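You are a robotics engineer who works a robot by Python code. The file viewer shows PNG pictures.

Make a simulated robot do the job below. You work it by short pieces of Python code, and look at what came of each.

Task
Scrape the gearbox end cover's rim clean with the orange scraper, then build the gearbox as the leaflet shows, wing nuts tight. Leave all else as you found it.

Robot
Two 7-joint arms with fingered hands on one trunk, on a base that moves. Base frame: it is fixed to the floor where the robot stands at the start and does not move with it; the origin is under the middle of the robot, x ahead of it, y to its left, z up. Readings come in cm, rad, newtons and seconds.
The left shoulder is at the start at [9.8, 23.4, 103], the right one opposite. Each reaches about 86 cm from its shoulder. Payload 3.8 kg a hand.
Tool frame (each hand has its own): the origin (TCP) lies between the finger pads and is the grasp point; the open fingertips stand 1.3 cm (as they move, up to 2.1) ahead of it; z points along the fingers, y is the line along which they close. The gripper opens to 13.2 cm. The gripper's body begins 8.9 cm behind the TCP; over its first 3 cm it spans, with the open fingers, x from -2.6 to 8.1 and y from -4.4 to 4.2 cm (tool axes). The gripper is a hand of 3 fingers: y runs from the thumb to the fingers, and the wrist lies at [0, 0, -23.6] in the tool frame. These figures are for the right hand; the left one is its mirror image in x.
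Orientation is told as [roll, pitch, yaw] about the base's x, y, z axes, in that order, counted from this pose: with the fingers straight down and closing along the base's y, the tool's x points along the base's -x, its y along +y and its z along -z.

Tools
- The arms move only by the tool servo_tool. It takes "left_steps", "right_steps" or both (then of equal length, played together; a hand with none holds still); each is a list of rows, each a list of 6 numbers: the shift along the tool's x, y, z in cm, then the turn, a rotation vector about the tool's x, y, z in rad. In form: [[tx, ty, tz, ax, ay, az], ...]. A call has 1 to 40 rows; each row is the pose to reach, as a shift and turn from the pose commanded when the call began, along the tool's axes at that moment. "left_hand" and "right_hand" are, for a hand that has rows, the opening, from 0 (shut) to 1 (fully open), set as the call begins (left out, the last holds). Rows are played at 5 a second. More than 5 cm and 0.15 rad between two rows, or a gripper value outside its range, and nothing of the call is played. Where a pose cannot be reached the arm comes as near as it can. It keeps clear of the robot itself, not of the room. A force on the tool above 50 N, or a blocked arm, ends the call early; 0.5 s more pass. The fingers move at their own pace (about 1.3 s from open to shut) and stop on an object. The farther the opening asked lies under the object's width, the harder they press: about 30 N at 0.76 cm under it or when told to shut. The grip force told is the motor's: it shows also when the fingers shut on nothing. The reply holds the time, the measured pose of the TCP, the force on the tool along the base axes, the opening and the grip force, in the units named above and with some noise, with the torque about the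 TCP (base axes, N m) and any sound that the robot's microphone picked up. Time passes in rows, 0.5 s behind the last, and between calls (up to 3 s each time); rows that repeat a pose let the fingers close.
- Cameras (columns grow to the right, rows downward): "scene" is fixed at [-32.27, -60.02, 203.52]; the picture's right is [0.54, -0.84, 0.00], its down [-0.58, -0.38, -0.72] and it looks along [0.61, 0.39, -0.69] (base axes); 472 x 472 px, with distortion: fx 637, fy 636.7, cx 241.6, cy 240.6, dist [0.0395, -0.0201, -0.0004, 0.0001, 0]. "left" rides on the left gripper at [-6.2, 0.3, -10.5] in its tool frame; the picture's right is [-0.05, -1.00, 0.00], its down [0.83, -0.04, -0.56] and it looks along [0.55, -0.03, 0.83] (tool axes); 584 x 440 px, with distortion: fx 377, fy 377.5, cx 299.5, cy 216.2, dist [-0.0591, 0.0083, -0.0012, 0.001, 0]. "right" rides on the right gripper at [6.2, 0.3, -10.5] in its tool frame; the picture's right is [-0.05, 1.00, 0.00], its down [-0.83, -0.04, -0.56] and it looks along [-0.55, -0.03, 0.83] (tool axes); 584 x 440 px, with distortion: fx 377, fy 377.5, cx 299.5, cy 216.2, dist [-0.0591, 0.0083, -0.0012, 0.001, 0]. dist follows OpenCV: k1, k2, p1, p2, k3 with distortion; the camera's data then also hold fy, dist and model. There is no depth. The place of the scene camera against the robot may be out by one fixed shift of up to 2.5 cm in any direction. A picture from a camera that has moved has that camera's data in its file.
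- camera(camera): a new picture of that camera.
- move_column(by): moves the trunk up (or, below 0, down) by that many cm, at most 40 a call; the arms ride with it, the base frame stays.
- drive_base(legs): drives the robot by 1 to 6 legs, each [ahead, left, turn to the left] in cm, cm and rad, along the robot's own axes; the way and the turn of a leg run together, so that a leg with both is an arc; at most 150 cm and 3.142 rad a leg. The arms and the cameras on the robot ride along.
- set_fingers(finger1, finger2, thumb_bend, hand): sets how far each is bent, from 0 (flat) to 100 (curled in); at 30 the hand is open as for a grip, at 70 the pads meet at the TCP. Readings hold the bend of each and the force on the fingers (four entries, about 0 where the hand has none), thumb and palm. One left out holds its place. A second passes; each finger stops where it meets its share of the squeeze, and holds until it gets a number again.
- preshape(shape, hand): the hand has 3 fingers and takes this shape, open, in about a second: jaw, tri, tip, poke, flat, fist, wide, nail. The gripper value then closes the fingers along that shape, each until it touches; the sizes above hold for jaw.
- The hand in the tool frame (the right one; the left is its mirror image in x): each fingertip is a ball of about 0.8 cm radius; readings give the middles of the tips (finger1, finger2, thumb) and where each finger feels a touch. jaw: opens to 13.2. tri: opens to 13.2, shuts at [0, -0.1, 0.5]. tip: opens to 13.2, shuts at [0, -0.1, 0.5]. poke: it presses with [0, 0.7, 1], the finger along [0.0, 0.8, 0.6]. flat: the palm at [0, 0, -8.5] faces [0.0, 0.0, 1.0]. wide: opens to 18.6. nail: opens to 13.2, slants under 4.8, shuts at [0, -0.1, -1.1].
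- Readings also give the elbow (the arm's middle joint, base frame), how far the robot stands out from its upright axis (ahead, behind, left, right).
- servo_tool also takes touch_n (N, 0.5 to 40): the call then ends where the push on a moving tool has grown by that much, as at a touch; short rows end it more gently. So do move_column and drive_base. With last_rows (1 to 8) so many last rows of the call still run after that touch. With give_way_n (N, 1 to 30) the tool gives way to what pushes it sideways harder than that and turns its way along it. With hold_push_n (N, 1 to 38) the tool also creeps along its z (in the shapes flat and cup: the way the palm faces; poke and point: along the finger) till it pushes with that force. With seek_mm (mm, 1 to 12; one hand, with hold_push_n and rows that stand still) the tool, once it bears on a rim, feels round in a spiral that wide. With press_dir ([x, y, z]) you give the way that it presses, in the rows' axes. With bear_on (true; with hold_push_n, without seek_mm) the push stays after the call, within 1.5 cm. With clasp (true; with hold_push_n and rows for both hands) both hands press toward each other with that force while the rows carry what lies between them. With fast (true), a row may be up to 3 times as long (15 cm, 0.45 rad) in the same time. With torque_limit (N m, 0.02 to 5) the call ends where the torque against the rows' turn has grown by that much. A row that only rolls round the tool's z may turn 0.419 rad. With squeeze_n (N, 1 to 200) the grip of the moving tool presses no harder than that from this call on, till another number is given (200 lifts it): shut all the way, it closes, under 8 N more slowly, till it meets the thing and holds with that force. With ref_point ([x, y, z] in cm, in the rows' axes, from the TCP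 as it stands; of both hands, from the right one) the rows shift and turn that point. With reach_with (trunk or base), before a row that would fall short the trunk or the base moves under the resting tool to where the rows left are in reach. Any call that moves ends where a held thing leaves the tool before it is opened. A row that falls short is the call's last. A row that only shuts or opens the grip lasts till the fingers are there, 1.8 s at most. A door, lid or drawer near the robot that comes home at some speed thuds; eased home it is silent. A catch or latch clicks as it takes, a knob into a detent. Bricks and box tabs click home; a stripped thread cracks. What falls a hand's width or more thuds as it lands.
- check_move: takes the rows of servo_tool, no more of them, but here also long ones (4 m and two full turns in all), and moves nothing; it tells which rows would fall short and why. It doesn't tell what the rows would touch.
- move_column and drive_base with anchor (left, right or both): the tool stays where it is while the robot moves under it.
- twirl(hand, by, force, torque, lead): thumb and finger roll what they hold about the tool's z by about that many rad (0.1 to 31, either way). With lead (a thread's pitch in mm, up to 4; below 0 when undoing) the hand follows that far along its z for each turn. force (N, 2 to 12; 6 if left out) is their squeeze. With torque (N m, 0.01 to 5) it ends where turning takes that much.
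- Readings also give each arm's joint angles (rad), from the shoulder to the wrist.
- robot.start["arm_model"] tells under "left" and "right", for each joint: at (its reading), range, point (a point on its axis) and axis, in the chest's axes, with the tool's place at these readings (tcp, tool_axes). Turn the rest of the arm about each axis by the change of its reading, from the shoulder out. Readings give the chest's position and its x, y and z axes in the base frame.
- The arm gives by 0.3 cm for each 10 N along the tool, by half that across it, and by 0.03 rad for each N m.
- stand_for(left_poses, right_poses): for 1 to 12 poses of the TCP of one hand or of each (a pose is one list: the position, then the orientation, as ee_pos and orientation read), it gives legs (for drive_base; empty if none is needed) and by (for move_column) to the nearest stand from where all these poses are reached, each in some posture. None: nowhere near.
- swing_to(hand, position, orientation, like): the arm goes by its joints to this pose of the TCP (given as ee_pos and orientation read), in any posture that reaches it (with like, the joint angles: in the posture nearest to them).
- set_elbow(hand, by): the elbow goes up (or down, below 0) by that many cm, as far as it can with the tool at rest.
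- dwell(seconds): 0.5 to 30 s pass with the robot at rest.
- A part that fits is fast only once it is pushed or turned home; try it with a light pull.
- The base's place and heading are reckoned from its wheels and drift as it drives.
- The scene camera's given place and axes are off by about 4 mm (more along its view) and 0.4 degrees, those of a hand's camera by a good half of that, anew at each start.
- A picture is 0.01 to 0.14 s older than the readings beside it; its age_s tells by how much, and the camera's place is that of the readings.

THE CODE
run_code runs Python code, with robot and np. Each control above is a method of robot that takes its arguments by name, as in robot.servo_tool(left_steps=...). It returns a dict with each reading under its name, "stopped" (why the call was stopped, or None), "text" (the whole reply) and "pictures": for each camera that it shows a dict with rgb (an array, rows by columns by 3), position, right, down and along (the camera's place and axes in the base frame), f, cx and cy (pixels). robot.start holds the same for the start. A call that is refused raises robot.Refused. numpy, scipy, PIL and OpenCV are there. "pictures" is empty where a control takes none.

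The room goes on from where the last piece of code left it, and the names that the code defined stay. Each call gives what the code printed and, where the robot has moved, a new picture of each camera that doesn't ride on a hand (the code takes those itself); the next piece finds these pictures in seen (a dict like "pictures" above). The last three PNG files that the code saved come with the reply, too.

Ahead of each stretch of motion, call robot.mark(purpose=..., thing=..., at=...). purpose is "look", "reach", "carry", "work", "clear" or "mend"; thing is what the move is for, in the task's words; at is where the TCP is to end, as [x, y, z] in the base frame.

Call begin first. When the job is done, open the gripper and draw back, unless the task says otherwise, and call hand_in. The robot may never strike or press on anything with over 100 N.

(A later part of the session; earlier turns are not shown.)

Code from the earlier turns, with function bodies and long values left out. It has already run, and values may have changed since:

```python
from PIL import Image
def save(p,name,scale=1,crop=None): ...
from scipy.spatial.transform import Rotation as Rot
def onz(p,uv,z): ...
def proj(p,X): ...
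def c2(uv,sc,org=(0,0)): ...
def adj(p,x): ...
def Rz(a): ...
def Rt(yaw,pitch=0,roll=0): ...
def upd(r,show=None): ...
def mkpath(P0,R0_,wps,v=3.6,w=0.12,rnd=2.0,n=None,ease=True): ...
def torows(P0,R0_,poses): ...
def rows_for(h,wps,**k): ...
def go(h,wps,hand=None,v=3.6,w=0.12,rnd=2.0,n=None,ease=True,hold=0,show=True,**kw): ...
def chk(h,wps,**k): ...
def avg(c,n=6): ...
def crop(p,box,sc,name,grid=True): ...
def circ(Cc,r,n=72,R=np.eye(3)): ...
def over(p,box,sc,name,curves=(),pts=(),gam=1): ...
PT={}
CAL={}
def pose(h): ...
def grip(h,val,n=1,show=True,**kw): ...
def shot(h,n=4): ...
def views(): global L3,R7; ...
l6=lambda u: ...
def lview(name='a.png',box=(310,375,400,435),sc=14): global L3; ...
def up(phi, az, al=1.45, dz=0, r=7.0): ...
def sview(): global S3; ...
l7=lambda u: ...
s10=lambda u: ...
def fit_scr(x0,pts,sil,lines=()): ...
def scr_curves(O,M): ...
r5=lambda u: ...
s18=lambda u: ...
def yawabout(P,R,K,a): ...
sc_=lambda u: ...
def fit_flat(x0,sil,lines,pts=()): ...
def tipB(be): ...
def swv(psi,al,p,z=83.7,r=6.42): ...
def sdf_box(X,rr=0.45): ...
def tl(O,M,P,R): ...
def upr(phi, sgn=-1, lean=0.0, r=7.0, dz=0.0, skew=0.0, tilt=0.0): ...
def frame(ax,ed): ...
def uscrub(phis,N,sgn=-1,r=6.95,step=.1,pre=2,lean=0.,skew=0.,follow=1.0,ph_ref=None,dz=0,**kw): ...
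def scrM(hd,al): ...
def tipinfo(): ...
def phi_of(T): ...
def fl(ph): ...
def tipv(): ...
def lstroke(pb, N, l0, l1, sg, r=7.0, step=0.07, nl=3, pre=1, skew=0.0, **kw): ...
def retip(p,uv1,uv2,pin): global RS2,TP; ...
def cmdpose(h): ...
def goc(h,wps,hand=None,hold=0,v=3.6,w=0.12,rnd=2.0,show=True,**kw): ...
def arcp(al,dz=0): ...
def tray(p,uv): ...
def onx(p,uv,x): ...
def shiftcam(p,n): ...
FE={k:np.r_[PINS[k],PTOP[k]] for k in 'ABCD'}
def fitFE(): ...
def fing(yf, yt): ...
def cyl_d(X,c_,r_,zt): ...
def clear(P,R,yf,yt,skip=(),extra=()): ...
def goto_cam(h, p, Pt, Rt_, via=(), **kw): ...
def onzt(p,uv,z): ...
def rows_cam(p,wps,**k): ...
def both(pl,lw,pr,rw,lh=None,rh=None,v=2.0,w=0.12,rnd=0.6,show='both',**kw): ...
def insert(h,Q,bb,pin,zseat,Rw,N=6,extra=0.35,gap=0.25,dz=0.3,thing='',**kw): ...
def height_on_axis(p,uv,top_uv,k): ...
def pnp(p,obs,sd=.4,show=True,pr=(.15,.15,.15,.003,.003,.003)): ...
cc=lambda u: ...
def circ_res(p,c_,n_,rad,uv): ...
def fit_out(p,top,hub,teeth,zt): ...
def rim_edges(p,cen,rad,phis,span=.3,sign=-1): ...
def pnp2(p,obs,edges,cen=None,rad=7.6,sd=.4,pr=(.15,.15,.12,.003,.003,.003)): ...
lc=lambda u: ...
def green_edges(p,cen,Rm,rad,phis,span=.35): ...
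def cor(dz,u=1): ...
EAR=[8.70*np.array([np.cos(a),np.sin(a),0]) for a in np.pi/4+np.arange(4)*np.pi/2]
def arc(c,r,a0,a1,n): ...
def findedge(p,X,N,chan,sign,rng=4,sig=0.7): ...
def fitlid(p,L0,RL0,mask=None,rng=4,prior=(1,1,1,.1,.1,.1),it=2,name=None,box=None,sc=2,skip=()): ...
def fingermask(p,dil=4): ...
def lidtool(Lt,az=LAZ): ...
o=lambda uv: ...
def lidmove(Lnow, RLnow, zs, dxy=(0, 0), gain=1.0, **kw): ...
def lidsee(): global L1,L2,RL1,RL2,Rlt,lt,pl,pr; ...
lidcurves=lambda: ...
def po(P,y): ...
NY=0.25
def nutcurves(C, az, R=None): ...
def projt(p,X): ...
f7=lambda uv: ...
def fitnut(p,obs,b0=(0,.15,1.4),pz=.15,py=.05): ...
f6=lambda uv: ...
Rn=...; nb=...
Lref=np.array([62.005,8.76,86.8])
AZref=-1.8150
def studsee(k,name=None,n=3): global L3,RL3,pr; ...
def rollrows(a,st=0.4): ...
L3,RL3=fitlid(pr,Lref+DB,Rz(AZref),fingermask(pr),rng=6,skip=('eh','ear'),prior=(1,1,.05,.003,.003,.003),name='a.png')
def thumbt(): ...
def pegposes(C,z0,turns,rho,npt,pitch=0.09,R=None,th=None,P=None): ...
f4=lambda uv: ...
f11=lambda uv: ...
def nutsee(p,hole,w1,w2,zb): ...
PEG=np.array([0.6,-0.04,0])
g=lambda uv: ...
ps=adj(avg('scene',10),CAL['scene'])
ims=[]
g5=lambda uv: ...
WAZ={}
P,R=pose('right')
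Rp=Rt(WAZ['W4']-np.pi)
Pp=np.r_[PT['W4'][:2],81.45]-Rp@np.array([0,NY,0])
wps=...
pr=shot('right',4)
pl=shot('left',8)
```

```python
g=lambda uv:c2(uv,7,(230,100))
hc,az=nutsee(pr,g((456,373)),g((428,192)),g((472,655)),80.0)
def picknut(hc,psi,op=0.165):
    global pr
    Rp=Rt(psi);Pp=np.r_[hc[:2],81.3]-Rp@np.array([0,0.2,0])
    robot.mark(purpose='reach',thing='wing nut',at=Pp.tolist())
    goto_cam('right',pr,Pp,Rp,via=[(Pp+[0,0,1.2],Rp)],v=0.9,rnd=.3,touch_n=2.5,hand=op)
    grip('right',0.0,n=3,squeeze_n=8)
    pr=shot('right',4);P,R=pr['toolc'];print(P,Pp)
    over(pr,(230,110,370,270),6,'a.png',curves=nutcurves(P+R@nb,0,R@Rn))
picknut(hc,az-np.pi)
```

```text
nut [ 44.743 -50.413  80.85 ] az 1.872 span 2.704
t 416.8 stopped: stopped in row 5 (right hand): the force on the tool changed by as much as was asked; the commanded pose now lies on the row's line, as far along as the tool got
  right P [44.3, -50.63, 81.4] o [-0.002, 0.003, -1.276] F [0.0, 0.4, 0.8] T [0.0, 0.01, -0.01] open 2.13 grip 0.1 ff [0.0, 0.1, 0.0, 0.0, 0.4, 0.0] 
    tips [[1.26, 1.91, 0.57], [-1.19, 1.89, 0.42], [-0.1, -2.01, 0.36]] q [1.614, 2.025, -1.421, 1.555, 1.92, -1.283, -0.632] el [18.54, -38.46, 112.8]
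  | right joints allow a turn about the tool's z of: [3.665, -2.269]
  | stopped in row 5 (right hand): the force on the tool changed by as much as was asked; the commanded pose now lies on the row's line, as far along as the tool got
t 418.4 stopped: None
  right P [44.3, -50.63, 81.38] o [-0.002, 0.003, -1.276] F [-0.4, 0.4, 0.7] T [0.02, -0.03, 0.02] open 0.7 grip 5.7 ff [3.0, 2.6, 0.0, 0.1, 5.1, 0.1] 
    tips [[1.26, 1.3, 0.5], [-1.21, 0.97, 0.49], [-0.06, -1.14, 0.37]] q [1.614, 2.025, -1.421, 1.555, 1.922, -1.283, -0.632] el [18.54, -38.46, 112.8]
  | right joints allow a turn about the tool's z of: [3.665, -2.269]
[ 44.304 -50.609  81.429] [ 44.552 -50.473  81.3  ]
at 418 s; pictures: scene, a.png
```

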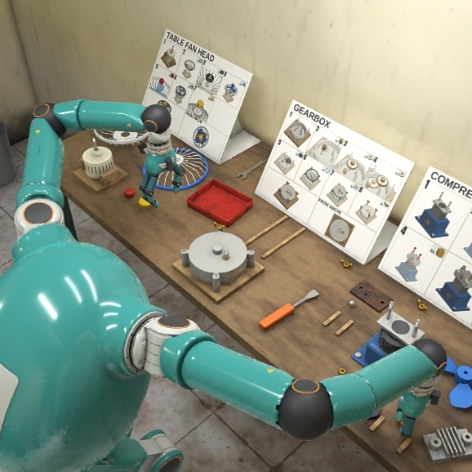

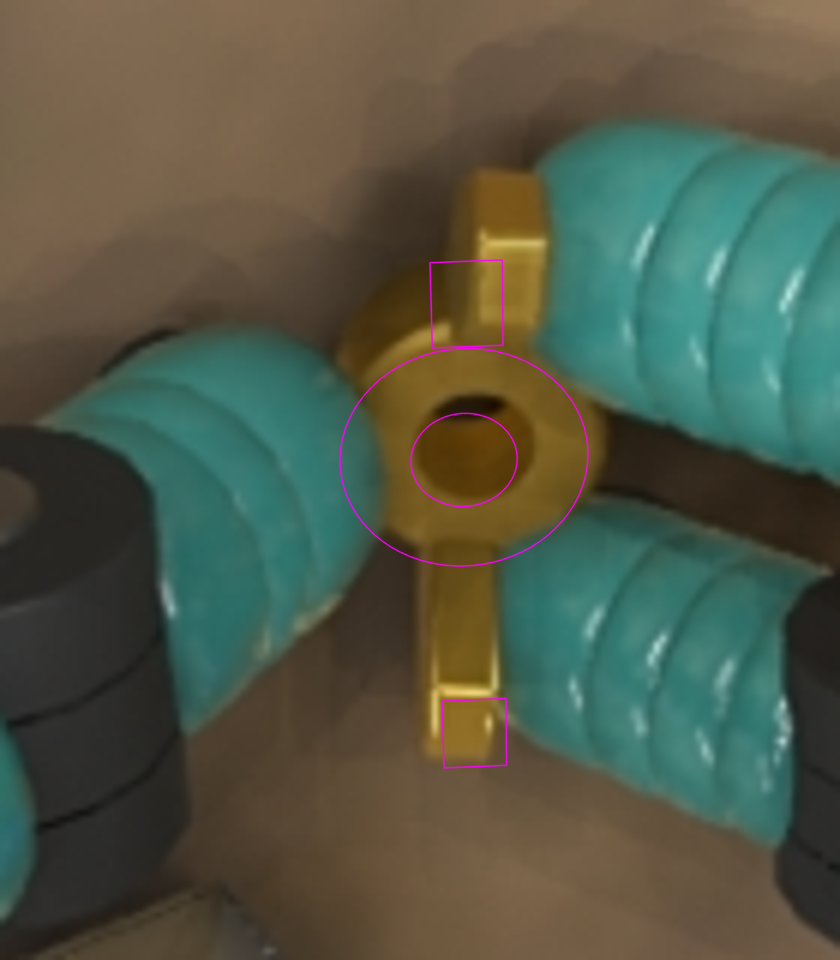

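```python
nb,Rn=fitnut(pr,{k:f6(v) for k,v in dict(hc=(475,446),uo=(514,242),ui=(513,325),li=(469,691),lo=(462,757),hb=(468,419),ul=(507,173)).items()})
P,R=pose('right');Rs=Rt(2.6);Ps=np.r_[FE['sNR'][:2],87.65+1.0]-Rs@nb
wps=[(P+[0,0.5,6],Rt(-1.15)),(np.array([43.5,-32,91]),Rt(0.2)),(np.array([49,-10,92.5]),Rt(1.6)),(Ps+[-.3,-1.2,1.5],Rt(2.5)),(Ps,Rs)]
chk('right',wps,v=3.5,w=.138,rnd=1.2)
rows=rows_for('right',wps,v=3.5,w=.138,rnd=1.2);print(len(rows))
print(robot.check_move(right_steps=rows+torows(P,R,[(Ps,Rt(y)) for y in(2.7,2.8)]))['text'][:300])
```

```text
nut bottom [0.016 0.276 1.38 ] rot [ 0.03  -0.004  0.128] res [ 0.8  0.1  0.6 -0.1 -0.8  0.4 -0.  -0.2 -0.1 -0.  -0.3  0.2 -0.2 -0.3 -0.  -0. ]
right hand would fall short: row 25, 26, 27, 28, 29, 30, 31 (row 25: joint 2, 7 at its end (1 is at the shoulder); short by 0.4 cm and 0.698 rad; another posture of the arm reaches the last pose; with reach_with the robot looks for a place from which the rows are in reach)
right fingertips at the last pose, as now bent (base frame): [[54.7, 2.9, 89.6], [52.8, 4.4, 89.6], [54.9, 5.5, 89.7]]
31
right hand would fall short: row 25, 26, 27, 28, 29, 30, 31, 32, 33 (row 25: joint 2, 7 at its end (1 is at the shoulder); short by 0.4 cm and 0.698 rad; another posture of the arm reaches the last pose; with reach_with the robot looks for a place from which the rows are in reach)
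right fingertips a
at 418 s; pictures: scene
```

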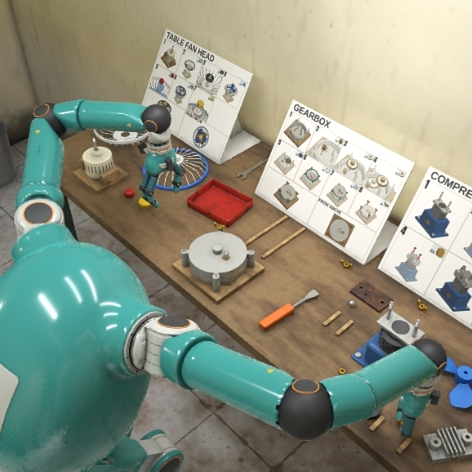

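```python
def tryp(wps,v=3.5,w=.138):
    rows=rows_for('right',wps,v=v,w=w,rnd=1.2);print(len(rows),robot.check_move(right_steps=rows)['text'].split('\n')[0][:260])
for ye in (1.6,1.9,2.2,2.45,2.6):
  Rs=Rt(ye);Ps=np.r_[FE['sNR'][:2],87.65+1.0]-Rs@nb
  for via in ([(43.5,-32,91),(49,-10,92.5)],[(46,-30,91),(57,-12,92.5)],[(46,-28,88),(62,-10,92)]):
    wps=[(P+[0,0.5,6],Rt(-1.15)),(np.array(via[0]),Rt(-1.15+(ye+1.15)*.35)),(np.array(via[1]),Rt(-1.15+(ye+1.15)*.7)),(Ps+[0,-1.2,1.5],Rt(ye-.1)),(Ps,Rs)]
    print(ye,via[1],end=' ');tryp(wps)
```

```text
1.6 (49, -10, 92.5) 24 every row is in reach
1.6 (57, -12, 92.5) 24 every row is in reach
1.6 (62, -10, 92) 24 every row is in reach
1.9 (49, -10, 92.5) 26 right hand would fall short: row 26 (row 26: joint 1, 7 at its end (1 is at the shoulder); short by 0.3 cm and 0.908 rad; another posture of the arm reaches the last pose; with reach_with the robot looks for a place from which the rows are in reach)
1.9 (57, -12, 92.5) 26 right hand would fall short: row 26 (row 26: joint 1, 7 at its end (1 is at the shoulder); short by 0.3 cm and 0.908 rad; another posture of the arm reaches the last pose; with reach_with the robot looks for a place from which the rows are in reach)
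1.9 (62, -10, 92) 26 right hand would fall short: row 26 (row 26: joint 1, 7 at its end (1 is at the shoulder); short by 0.3 cm and 0.908 rad; another posture of the arm reaches the last pose; with reach_with the robot looks for a place from which the rows are in reach)
2.2 (49, -10, 92.5) 28 right hand would fall short: row 25, 26, 27, 28 (row 25: joint 1, 7 at its end (1 is at the shoulder); short by 0.4 cm and 0.89 rad; another posture of the arm reaches the last pose; with reach_with the robot looks for a place from which the rows are in reach)
2.2 (57, -12, 92.5) 28 right hand would fall short: row 25, 26, 27, 28 (row 25: joint 1, 7 at its end (1 is at the shoulder); short by 0.5 cm and 0.803 rad; another posture of the arm reaches the last pose; with reach_with the robot looks for a place from which the rows are in reach
2.2 (62, -10, 92) 28 right hand would fall short: row 25, 26, 27, 28 (row 25: joint 1, 7 at its end (1 is at the shoulder); short by 0.5 cm and 0.768 rad; another posture of the arm reaches the last pose; with reach_with the robot looks for a place from which the rows are in reach
2.45 (49, -10, 92.5) 30 right hand would fall short: row 25, 26, 27, 28, 29, 30 (row 25: joint 1, 7 at its end (1 is at the shoulder); short by 0.3 cm and 0.89 rad; another posture of the arm reaches the last pose; with reach_with the robot looks for a place from which the rows are i
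2.45 (57, -12, 92.5) 30 right hand would fall short: row 25, 26, 27, 28, 29, 30 (row 25: joint 1, 7 at its end (1 is at the shoulder); short by 0.3 cm and 0.75 rad; another posture of the arm reaches the last pose; with reach_with the robot looks for a place from which the rows are i
2.45 (62, -10, 92) 30 right hand would fall short: row 25, 26, 27, 28, 29, 30 (row 25: joint 1, 7 at its end (1 is at the shoulder); short by 0.3 cm and 0.681 rad; another posture of the arm reaches the last pose; with reach_with the robot looks for a place from which the rows are 
2.6 (49, -10, 92.5) 31 right hand would fall short: row 25, 26, 27, 28, 29, 30, 31 (row 25: joint 1, 7 at its end (1 is at the shoulder); short by 0.4 cm and 0.855 rad; another posture of the arm reaches the last pose; with reach_with the robot looks for a place from which the rows 
2.6 (57, -12, 92.5) 31 right hand would fall short: row 25, 26, 27, 28, 29, 30, 31 (row 25: joint 1, 7 at its end (1 is at the shoulder); short by 0.3 cm and 0.698 rad; another posture of the arm reaches the last pose; with reach_with the robot looks for a place from which the rows 
2.6 (62, -10, 92) 31 right hand would fall short: row 25, 26, 27, 28, 29, 30, 31 (row 25: joint 1, 7 at its end (1 is at the shoulder); short by 0.4 cm and 0.628 rad; another posture of the arm reaches the last pose; with reach_with the robot looks for a place from which the rows
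at 418 s; pictures: scene
```

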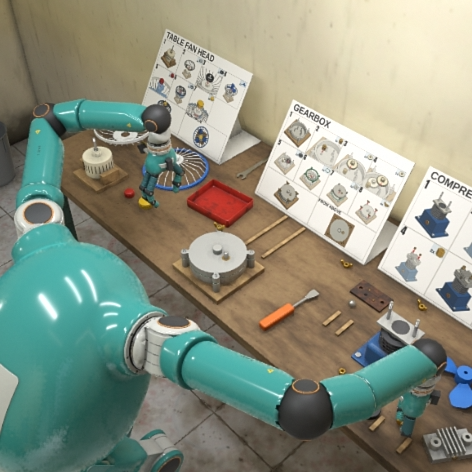

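```python
def torows(P0,R0_,poses):
    out=[];prev=np.zeros(3)
    for P_,R_ in poses:
        v=Rot.from_matrix(R0_.T@R_).as_rotvec();n=np.linalg.norm(v)
        if n>1e-6:
            c=[v+2*np.pi*k*v/n for k in(-1,0,1)];v=min(c,key=lambda x:np.linalg.norm(x-prev))
        prev=v;out.append([float(a) for a in np.r_[R0_.T@(P_-P0),v]])
    return out
def rows_for(h,wps,**k):
    P_,R_=pose(h);return torows(P_,R_,mkpath(P_,R_,wps,**k))
for ye in (2.45,2.6,2.75,2.9):
    Rs=Rt(ye);Ps=np.r_[FE['sNR'][:2],87.65+1.0]-Rs@nb;via=[(43.5,-32,91),(49,-10,92.5)]
    wps=[(P+[0,0.5,6],Rt(-1.15)),(np.array(via[0]),Rt(-1.15+(ye+1.15)*.35)),(np.array(via[1]),Rt(-1.15+(ye+1.15)*.7)),(Ps+[0,-1.2,1.5],Rt(ye-.1)),(Ps,Rs)]
    print(ye,via[1],end=' ');tryp(wps)
```

```text
2.45 (49, -10, 92.5) 30 every row is in reach
2.6 (49, -10, 92.5) 31 every row is in reach
2.75 (49, -10, 92.5) 32 every row is in reach
2.9 (49, -10, 92.5) 34 every row is in reach
at 418 s; pictures: scene
```

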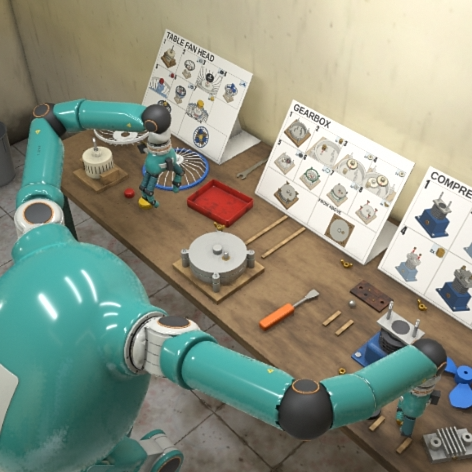

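```python
ye=2.7;Rs=Rt(ye);Ps=np.r_[FE['sNR'][:2],87.65+1.0]-Rs@nb
wps=[(P+[0,0.3,5],Rt(-1.15)),(np.array(via[0]),Rt(-1.15+(ye+1.15)*.35)),(np.array(via[1]),Rt(-1.15+(ye+1.15)*.7)),(Ps+[0,-1.0,1.8],Rt(ye-.25)),(Ps,Rs)]
robot.mark(purpose='carry',thing='wing nut',at=(Ps-[0,0,1.2]).tolist())
go('right',wps,v=3.5,w=.138,rnd=1.2,hold=2)
S=studsee('sNR','b.png',n=4);P,R=pr['toolc'];print('nut - stud',P+R@nb-S)
over(pr,(230,110,370,270),6,'a.png',curves=nutcurves(P+R@nb,0,R@Rn)+[circ(S,.27),circ(L3+RL3@EAR[3],.88)])
```

```text
t 425.2 stopped: None
  right P [54.36, 4.46, 90.15] o [-0.004, 0.003, 2.709] F [0.0, 0.6, 0.6] T [-0.04, -0.01, 0.03] open 0.68 grip 5.6 ff [3.3, 2.3, 0.1, 0.0, 4.9, 0.0] 
    tips [[1.26, 1.3, 0.5], [-1.21, 0.97, 0.49], [-0.06, -1.14, 0.37]] q [2.072, 0.873, -1.052, 2.119, 1.796, -1.749, -2.768] el [49.71, -24.33, 107.76]
  | right joints allow a turn about the tool's z of: [5.934, -0.175]
lid [61.966  8.751 87.013] tilt [-0.003  0.002  1.   ] az -1.8162 dr [0.    0.    0.    0.011] n 33 med 0.1
nut - stud [-0.072 -0.129  1.017]
at 425 s; pictures: scene, b.png, a.png
```

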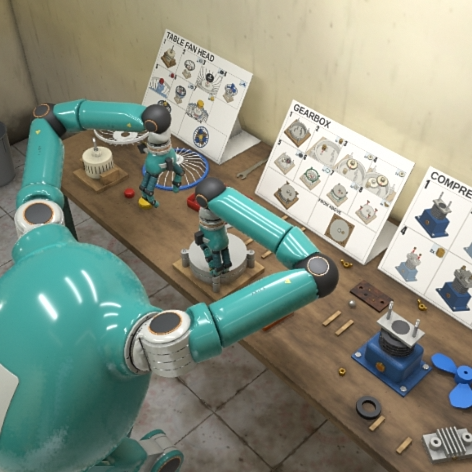

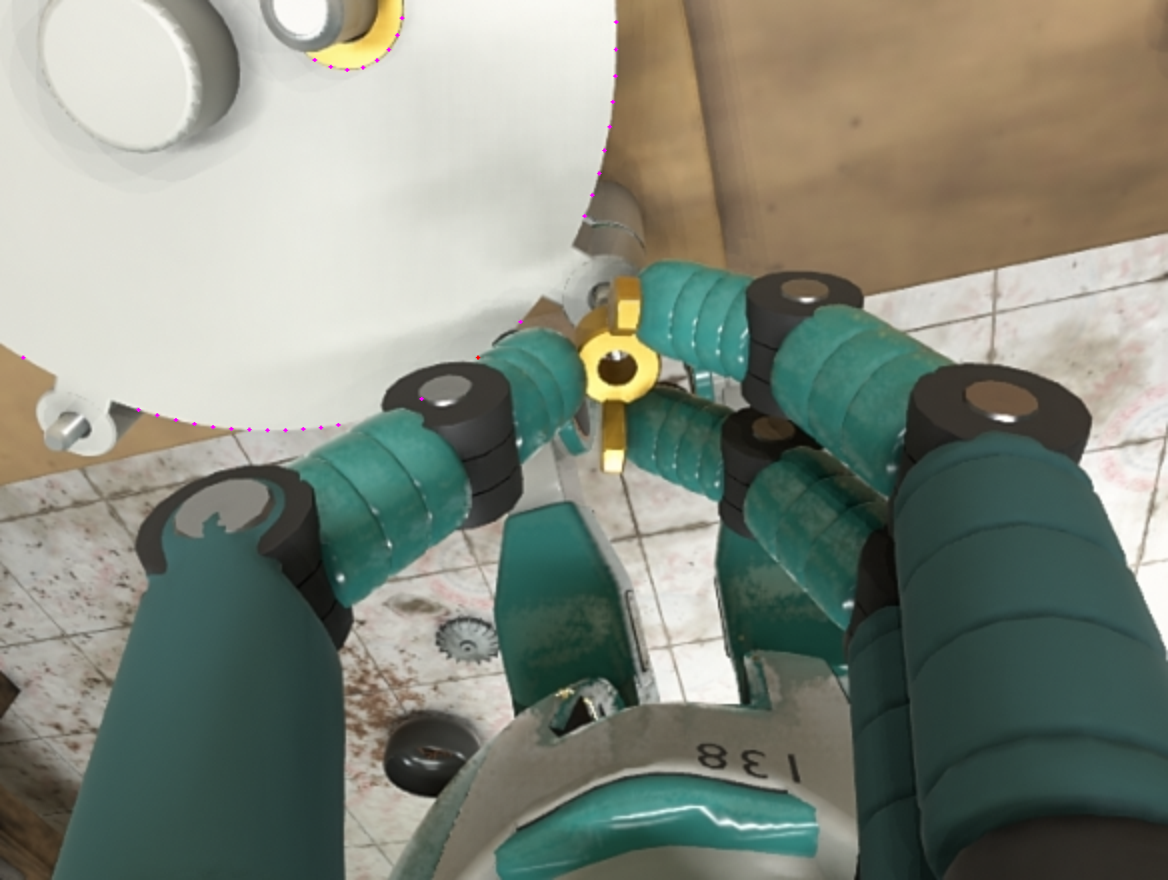

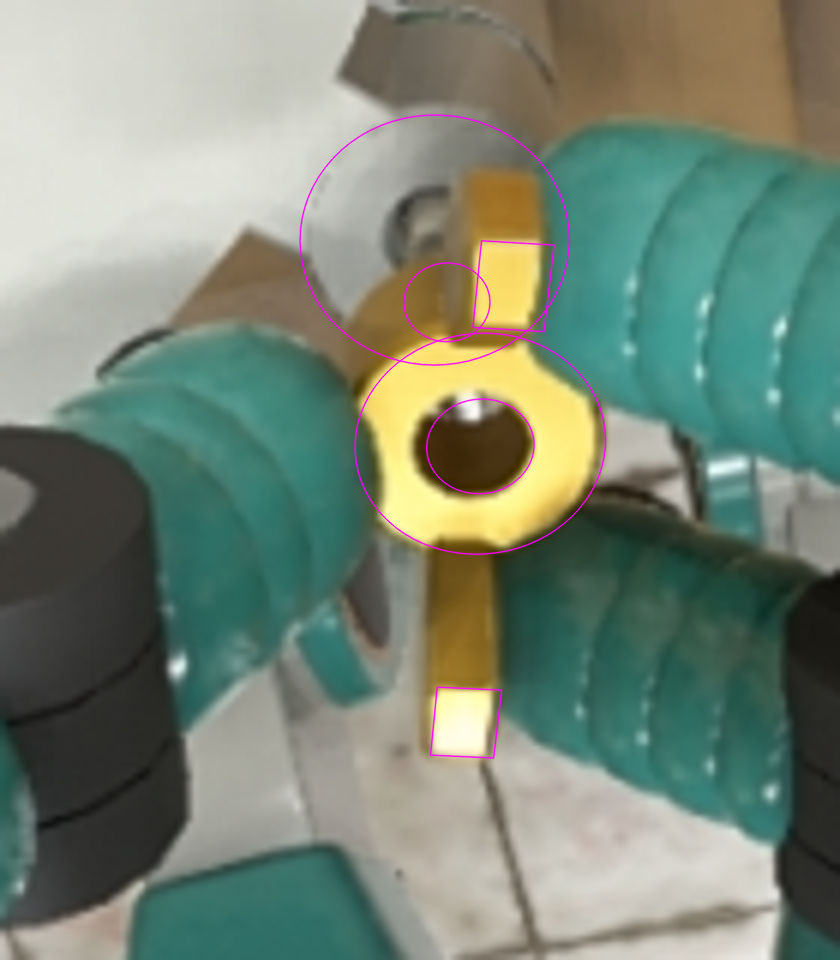

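```python
nb,Rn=fitnut(pr,{k:f6(v) for k,v in dict(hc=(473,445),uo=(509,241),ui=(503,326),li=(464,689),lo=(460,755),hb=(466,419),ul=(502,172)).items()})
def nutdown(k,gap=.25,gain=.75):
    global S
    P,R=pr['toolc'];d=S-(P+R@nb)
    goto_cam('right',pr,P+np.r_[d[:2]*gain,d[2]+gap],R,v=0.5,hold=1,touch_n=2)
    S=studsee(k,n=4);P,R=pr['toolc'];print('nut - stud',P+R@nb-S)
def nuttouch(k,gain=.9):
    global S
    robot.mark(purpose='work',thing='wing nut',at=(S-pr['toolc'][1]@nb).tolist())
    P,R=pr['toolc'];d=S-(P+R@nb)
    pp=[(P+np.r_[d[:2]*gain,-z],R) for z in np.arange(.05,-d[2]+.5,.1)]
    r=upd(robot.servo_tool(right_steps=torows(P,R,pp),touch_n=2.5),'right')
    S=studsee(k);P,R=pr['toolc'];print('nut - stud',P+R@nb-S)
    over(pr,(230,110,370,270),6,'a.png',curves=nutcurves(P+R@nb,0,R@Rn))
nutdown('sNR')
P,R=pr['toolc'];over(pr,(230,110,370,270),6,'a.png',curves=nutcurves(P+R@nb,0,R@Rn)+[circ(S,.27),circ(L3+RL3@EAR[3],.88)])
```

```text
nut bottom [0.005 0.267 1.411] rot [ 0.018 -0.004  0.123] res [ 0.6  0.1  0.2  0.  -0.3  0.1  0.2 -0.2 -0.3  0.  -0.2  0.1 -0.2 -0.2  0.  -0. ]
t 426.5 stopped: None
  right P [54.49, 4.65, 89.39] o [-0.004, 0.003, 2.708] F [-0.9, -0.4, -0.1] T [0.0, 0.01, -0.01] open 0.68 grip 5.4 ff [3.3, 2.2, 0.0, 0.0, 4.9, 0.0] 
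    tips [[1.26, 1.3, 0.5], [-1.21, 0.97, 0.49], [-0.06, -1.14, 0.37]] q [2.061, 0.864, -1.063, 2.117, 1.778, -1.742, -2.766] el [49.78, -24.12, 107.41]
  | right joints allow a turn about the tool's z of: [5.934, -0.175]
lid [61.843  8.836 87.01 ] tilt [-0.002  0.002  1.   ] az -1.8156 dr [0.    0.    0.    0.002] n 31 med 0.08
nut - stud [0.08  0.053 0.357]
at 427 s; pictures: scene, a.png
```

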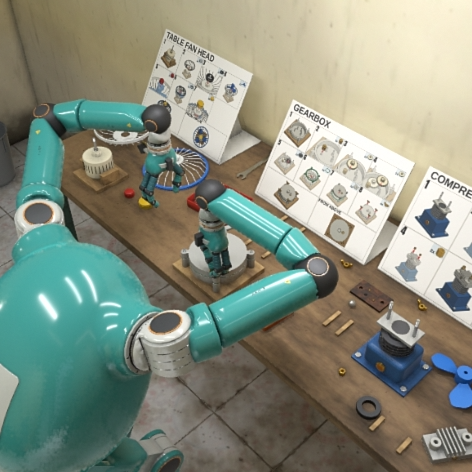

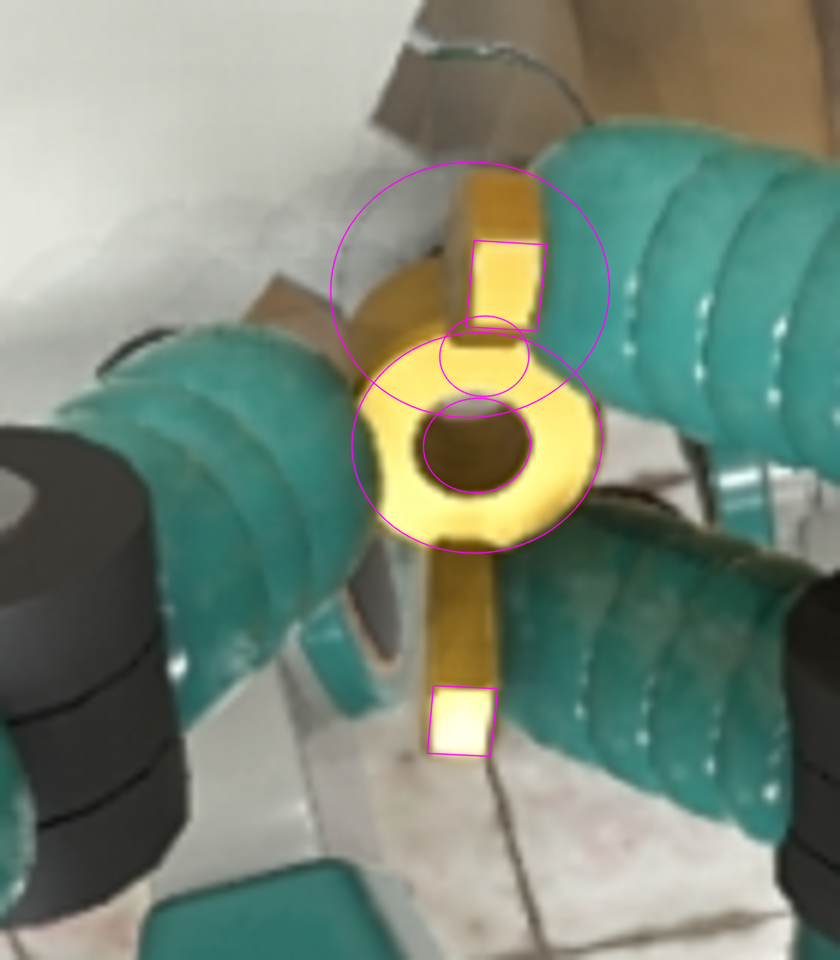

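```python
nuttouch('sNR',gain=.85)
```

```text
t 428.3 stopped: stopped in row 6 (right hand): the force on the tool changed by as much as was asked; the commanded pose now lies on the row's line, as far along as the tool got
  right P [54.22, 4.62, 89.12] o [-0.004, 0.003, 2.708] F [0.2, 0.2, 1.1] T [-0.01, -0.01, -0.01] open 0.69 grip 6.5 ff [4.4, 2.0, 0.0, 0.0, 5.8, 0.0] 
    tips [[1.25, 1.27, 0.49], [-1.21, 0.97, 0.49], [-0.06, -1.14, 0.37]] q [2.058, 0.867, -1.077, 2.131, 1.773, -1.726, -2.761] el [49.71, -24.57, 107.54]
  | right joints allow a turn about the tool's z of: [6.109, -0.175]
  | stopped in row 6 (right hand): the force on the tool changed by as much as was asked; the commanded pose now lies on the row's line, as far along as the tool got
lid [61.919  8.829 86.978] tilt [-0.001  0.003  1.   ] az -1.815 dr [0.    0.    0.    0.005] n 28 med 0.09
nut - stud [-0.165  0.07   0.014]
at 428 s; pictures: scene, a.png
```

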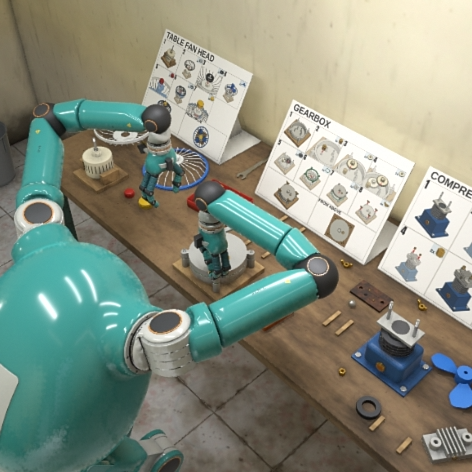

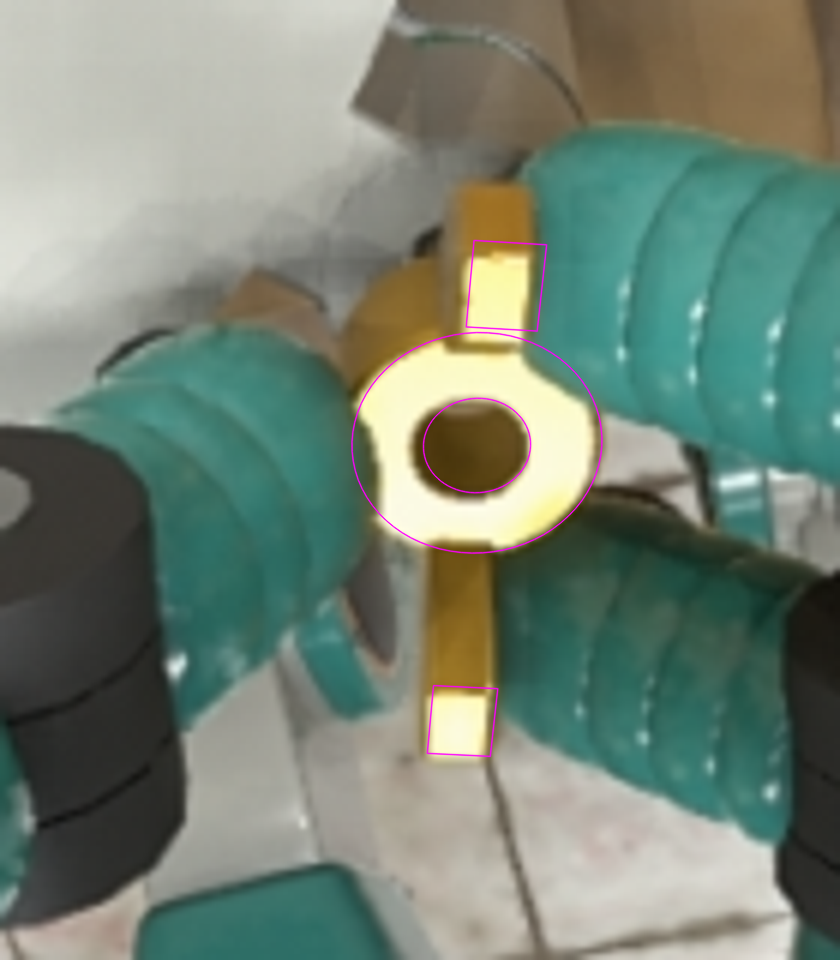

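```python
P,R=pr['toolc'];d=S-(P+R@nb)
pp=[(P+np.r_[d[:2]*.85*a,z],R) for a,z in ((.6,.08),(1,.08),(1,0),(1,-.08),(1,-.16),(1,-.24),(1,-.32),(1,-.4))]
r=upd(robot.servo_tool(right_steps=torows(P,R,pp),touch_n=2.0),'right')
S=studsee('sNR');P,R=pr['toolc'];print('nut - stud',P+R@nb-S)
over(pr,(230,110,370,270),6,'a.png',curves=nutcurves(P+R@nb,0,R@Rn))
```

```text
t 430.4 stopped: stopped in row 8 (right hand): the force on the tool changed by as much as was asked; the commanded pose now lies on the row's line, as far along as the tool got
  right P [54.52, 4.59, 88.9] o [-0.004, 0.003, 2.708] F [1.5, -0.4, -0.2] T [0.06, 0.0, 0.0] open 0.61 grip 6.3 ff [3.7, 1.7, 0.0, 0.1, 5.3, 0.1] 
    tips [[1.25, 1.27, 0.49], [-1.21, 0.97, 0.49], [-0.06, -1.14, 0.37]] q [2.051, 0.869, -1.08, 2.128, 1.765, -1.724, -2.766] el [49.53, -24.65, 106.97]
  | right joints allow a turn about the tool's z of: [5.934, -0.175]
  | stopped in row 8 (right hand): the force on the tool changed by as much as was asked; the commanded pose now lies on the row's line, as far along as the tool got
lid [61.971  8.842 87.067] tilt [-0.003  0.003  1.   ] az -1.816 dr [0.   0.   0.   0.01] n 27 med 0.08
nut - stud [ 0.019 -0.017 -0.285]
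at 430 s; pictures: scene, a.png
```

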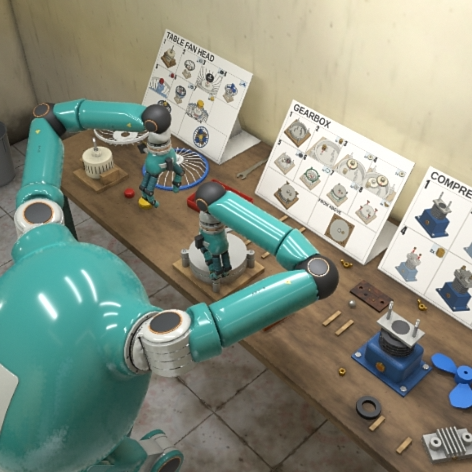

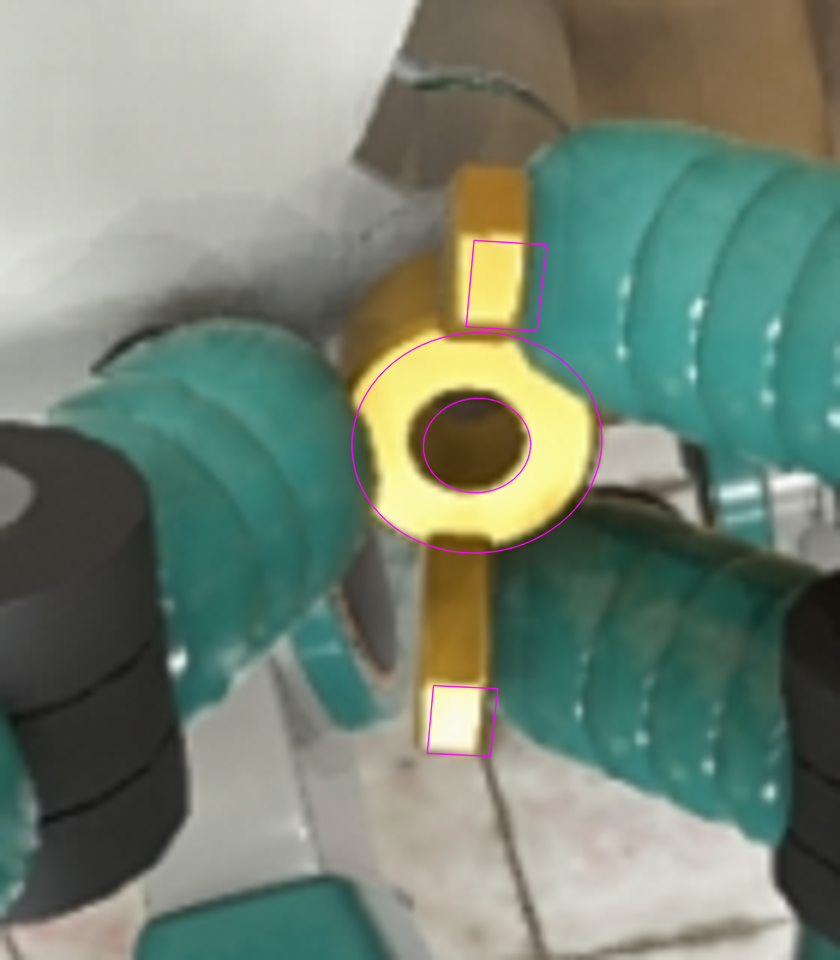

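```python
def stroke1(k,ref,a=5.85):
    global S
    z0=pr['toolc'][0][2]-L3[2]
    robot.mark(purpose='work',thing='wing nut',at=(pose('right')[0]-[0,0,.1]).tolist())
    r=upd(robot.servo_tool(right_steps=rollrows(a),ref_point=ref,hold_push_n=2,torque_limit=0.15),'right')
    r=upd(robot.servo_tool(right_steps=[[0,0,-z,0,0,0] for z in(.1,.2,.3,.3,.3)],touch_n=5),'right')
    S=studsee(k,'b.png');P,R=pr['toolc'];print('nut - stud',P+R@nb-S,'TCP over lid',z0,P[2]-L3[2])
    over(pr,(230,110,370,270),6,'a.png',curves=nutcurves(P+R@nb,0,R@Rn))
stroke1('sNR',[0.0,0.22,0])
```

```text
t 434.5 stopped: None
  right P [54.37, 4.72, 88.7] o [-0.001, 0.002, 3.135] F [1.3, -0.2, 0.2] T [0.0, -0.03, 0.05] open 0.6 grip 8.3 ff [4.6, 4.1, 0.0, 0.0, 7.3, 0.0] 
    tips [[1.19, 1.26, 0.39], [-1.21, 0.97, 0.49], [-0.06, -1.14, 0.37]] q [2.307, 0.948, -1.391, 2.138, 1.866, -1.471, 3.032] el [48.02, -24.51, 114.51]
  | right joints allow a turn about the tool's z of: [0.0, -6.109]
t 435.6 stopped: None
  right P [54.27, 4.59, 88.77] o [-0.003, 0.003, 3.136] F [2.8, 1.5, -3.5] T [-0.01, -0.04, 0.05] open 0.57 grip 7.9 ff [4.4, 3.2, 0.0, 0.1, 6.8, 0.0] 
    tips [[1.2, 1.2, 0.45], [-1.21, 0.97, 0.49], [-0.06, -1.14, 0.37]] q [2.389, 0.96, -1.48, 2.14, 1.904, -1.408, 3.005] el [47.34, -24.55, 116.23]
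  | right joints allow a turn about the tool's z of: [0.0, -6.109]
lid [61.935  8.85  86.985] tilt [-0.001 -0.     1.   ] az -1.815 dr [0. 0. 0. 0.] n 34 med 0.09
nut - stud [ 0.033 -0.02  -0.336] TCP over lid 1.869304768014672 1.8187517756756648
at 436 s; pictures: scene, b.png, a.png
```

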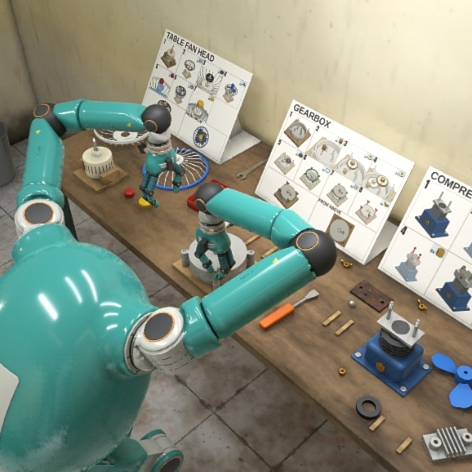

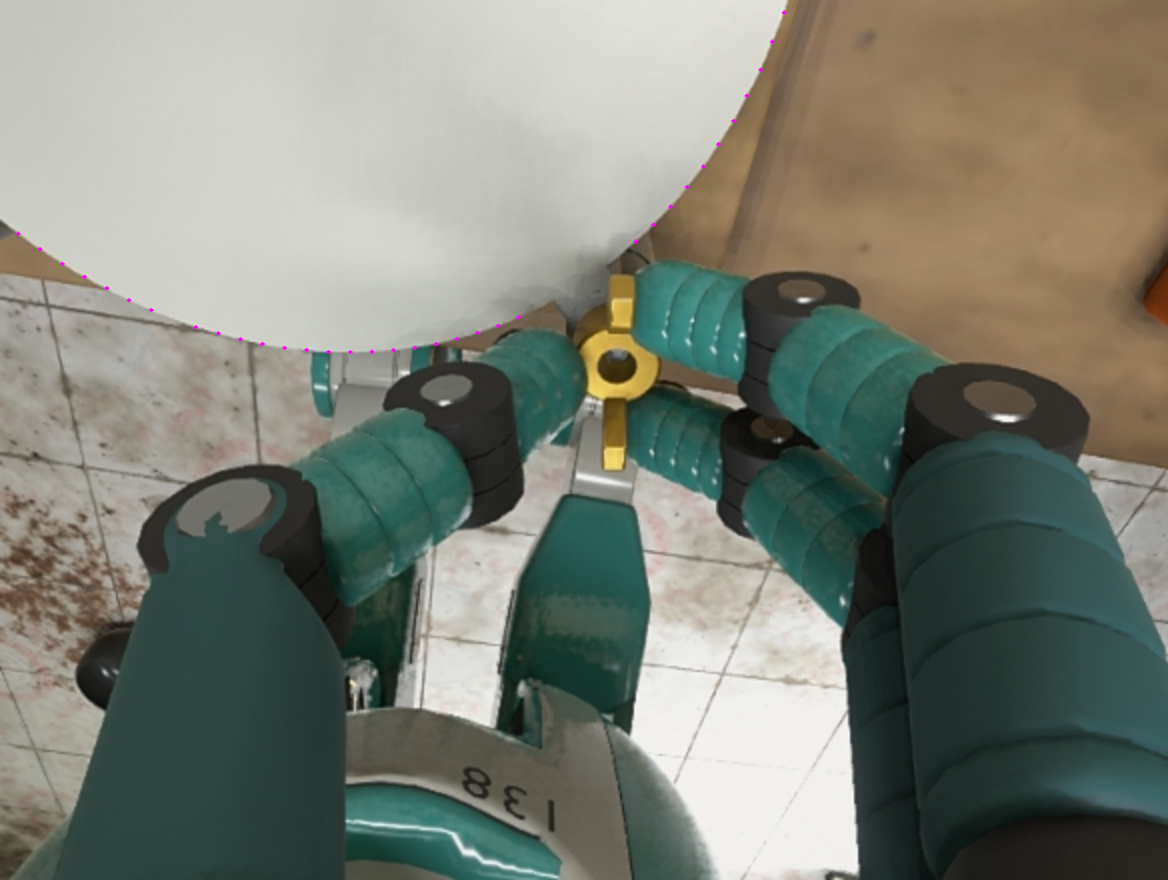

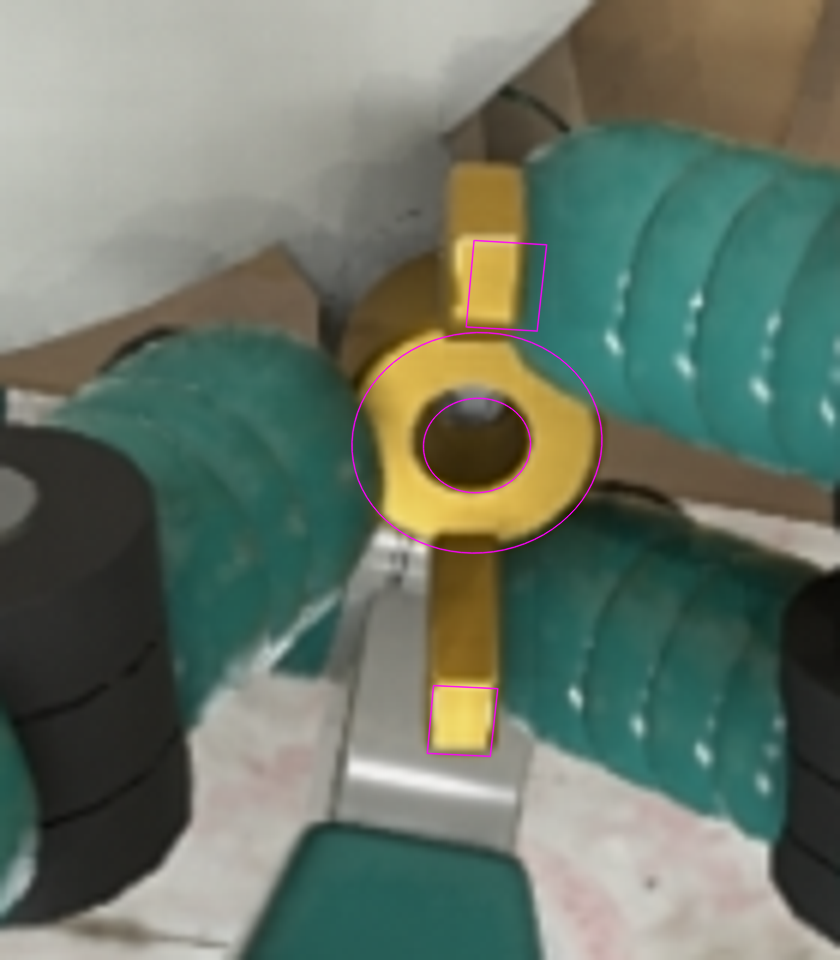

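```python
def spin(unw,turns=3.25,zc=88.58):
    global pr,hc
    P,R=pr['toolc'];hc=P+R@(nb+[0,0,-.85]);hc[:2]=(hc[:2]+S[:2])/2
    robot.mark(purpose='work',thing='wing nut',at=P.tolist())
    rr=rollrows(-unw);rows=[[0]*6]*2+[[0,0,-.1*i/len(rr),0,0,r_[5]] for i,r_ in enumerate(rr,1)]
    upd(robot.servo_tool(right_steps=rows,right_hand=0.32,squeeze_n=200),'right')
    P,R=pose('right')
    pp,a0=pegposes(hc,zc,turns,1.8,11,pitch=0.095,R=R,P=P,th=np.array([0,-3.08,.42]))
    # ease in over the first half radian
    T=pp[1][0]+R@[0,-3.08,.42];pp[1]=(pp[1][0]+np.r_[(T-hc)[:2]*.12,0],R)
    r=upd(robot.servo_tool(right_steps=torows(P,R,pp)),'right')
    pr=shot('right',3);crop(pr,(130,60,410,320),4,'a.png');P,R=pr['toolc'];v=P+R@thumbt()-hc;print('a0',a0,'peg',np.arctan2(v[1],v[0]),'planned',(a0-2*np.pi*turns+np.pi)%(2*np.pi)-np.pi,np.hypot(*v[:2]),v[2]+hc[2])
spin(0.4,3.0)
```

```text
t 438.7 stopped: None
  right P [54.3, 4.62, 88.92] o [-0.002, 0.003, -2.741] F [0.8, 1.0, 1.1] T [0.01, -0.01, -0.01] open 4.16 grip 0.1 ff [0.1, 0.0, 0.0, 0.0, 0.0, 0.1] 
    tips [[1.23, 2.93, 0.51], [-1.14, 2.85, 0.54], [-0.01, -3.04, 0.39]] q [2.347, 0.955, -1.422, 2.136, 1.89, -1.45, 2.616] el [47.75, -24.64, 114.79]
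  | right joints allow a turn about the tool's z of: [0.349, -5.585]
t 445.9 stopped: None
  right P [54.87, 3.28, 88.95] o [-0.003, 0.003, -2.746] F [-0.8, 0.3, 0.3] T [0.01, 0.03, 0.02] open 4.5 grip 0.1 ff [0.0, 0.0, 0.0, 0.0, 0.9, 0.0] 
    tips [[1.23, 2.93, 0.51], [-1.14, 2.85, 0.54], [0.02, -3.49, 0.52]] q [2.327, 0.991, -1.435, 2.136, 1.878, -1.449, 2.574] el [47.14, -25.83, 115.16]
  | right joints allow a turn about the tool's z of: [0.524, -5.585]
a0 1.9430073736302536 peg 1.9499741503766572 planned 1.9430073736302518 2.301794468077472 88.35648708020418
at 446 s; pictures: scene, a.png
```

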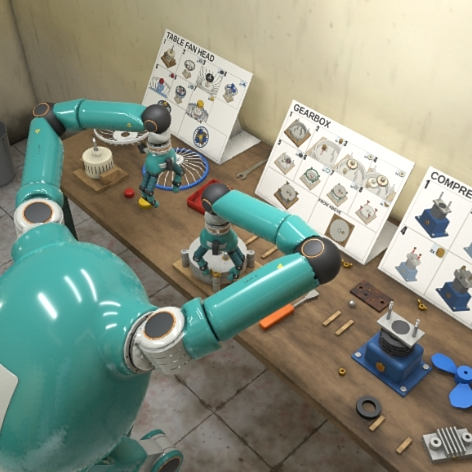

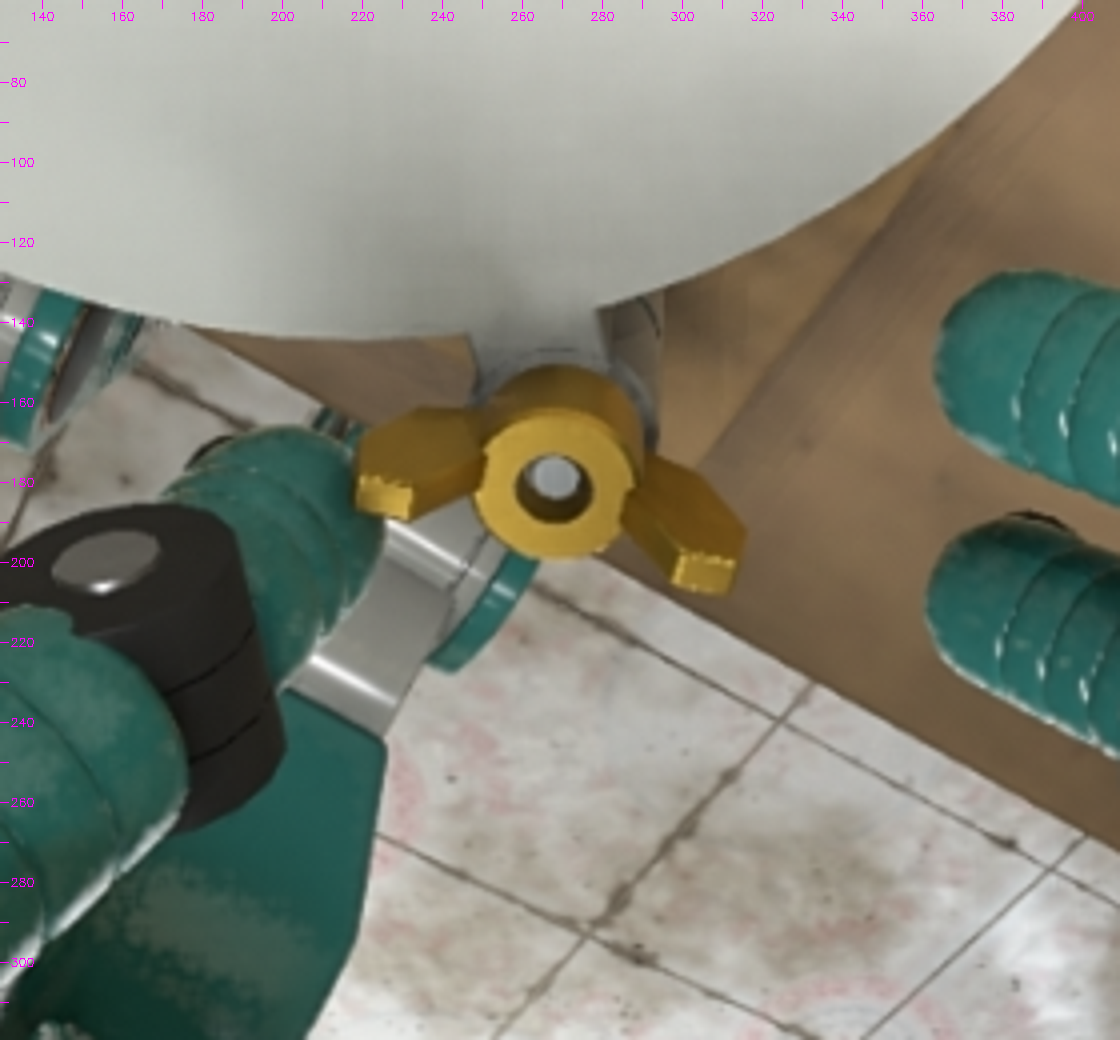

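```python
g=lambda uv:c2(uv,4,(130,60))
S=studsee('sNR')
hc,az=nutsee(pr,g((555,488)),g((703,572)),g((385,498)),86.98)
def pegpose(az,psi_now):
    psi=az-np.pi/2+0.40;return psi+np.pi*np.round((psi_now-psi)/np.pi)
psi=pegpose(az,-2.746);print(psi)
Rw=Rt(psi);Pt=np.r_[hc[:2],88.62]-Rw@PEG
robot.mark(purpose='reach',thing='wing nut',at=Pt.tolist())
goto_cam('right',pr,Pt,Rw,v=0.7,hold=1,hand=0.26,touch_n=4)
pr=shot('right',3);crop(pr,(220,90,390,260),6,'a.png');print(pr['toolc'][0],Pt)
```

```text
lid [61.913  8.791 87.04 ] tilt [ 0. -0.  1.] az -1.815 dr [0. 0. 0. 0.] n 34 med 0.09
nut [54.353  4.239 87.83 ] az -1.49 span 2.707
-2.6603103383901376
t 447.1 stopped: stopped in row 3 (right hand): the force on the tool changed by as much as was asked; the commanded pose now lies on the row's line, as far along as the tool got
  right P [54.46, 3.6, 88.61] o [-0.001, 0.004, -2.706] F [-0.2, 0.6, -0.5] T [0.03, 0.03, 0.01] open 3.46 grip 0.2 ff [0.0, 0.1, 0.0, 0.1, 0.0, 0.1] 
    tips [[1.22, 2.48, 0.56], [-1.2, 2.6, 0.51], [-0.07, -2.94, 0.52]] q [2.323, 0.986, -1.428, 2.15, 1.871, -1.447, 2.555] el [47.2, -25.43, 114.93]
  | right joints allow a turn about the tool's z of: [0.524, -5.585]
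  | stopped in row 3 (right hand): the force on the tool changed by as much as was asked; the commanded pose now lies on the row's line, as far along as the tool got
[54.476  3.5   88.777] [53.839  3.926 88.62 ]
at 447 s; pictures: scene, a.png
```

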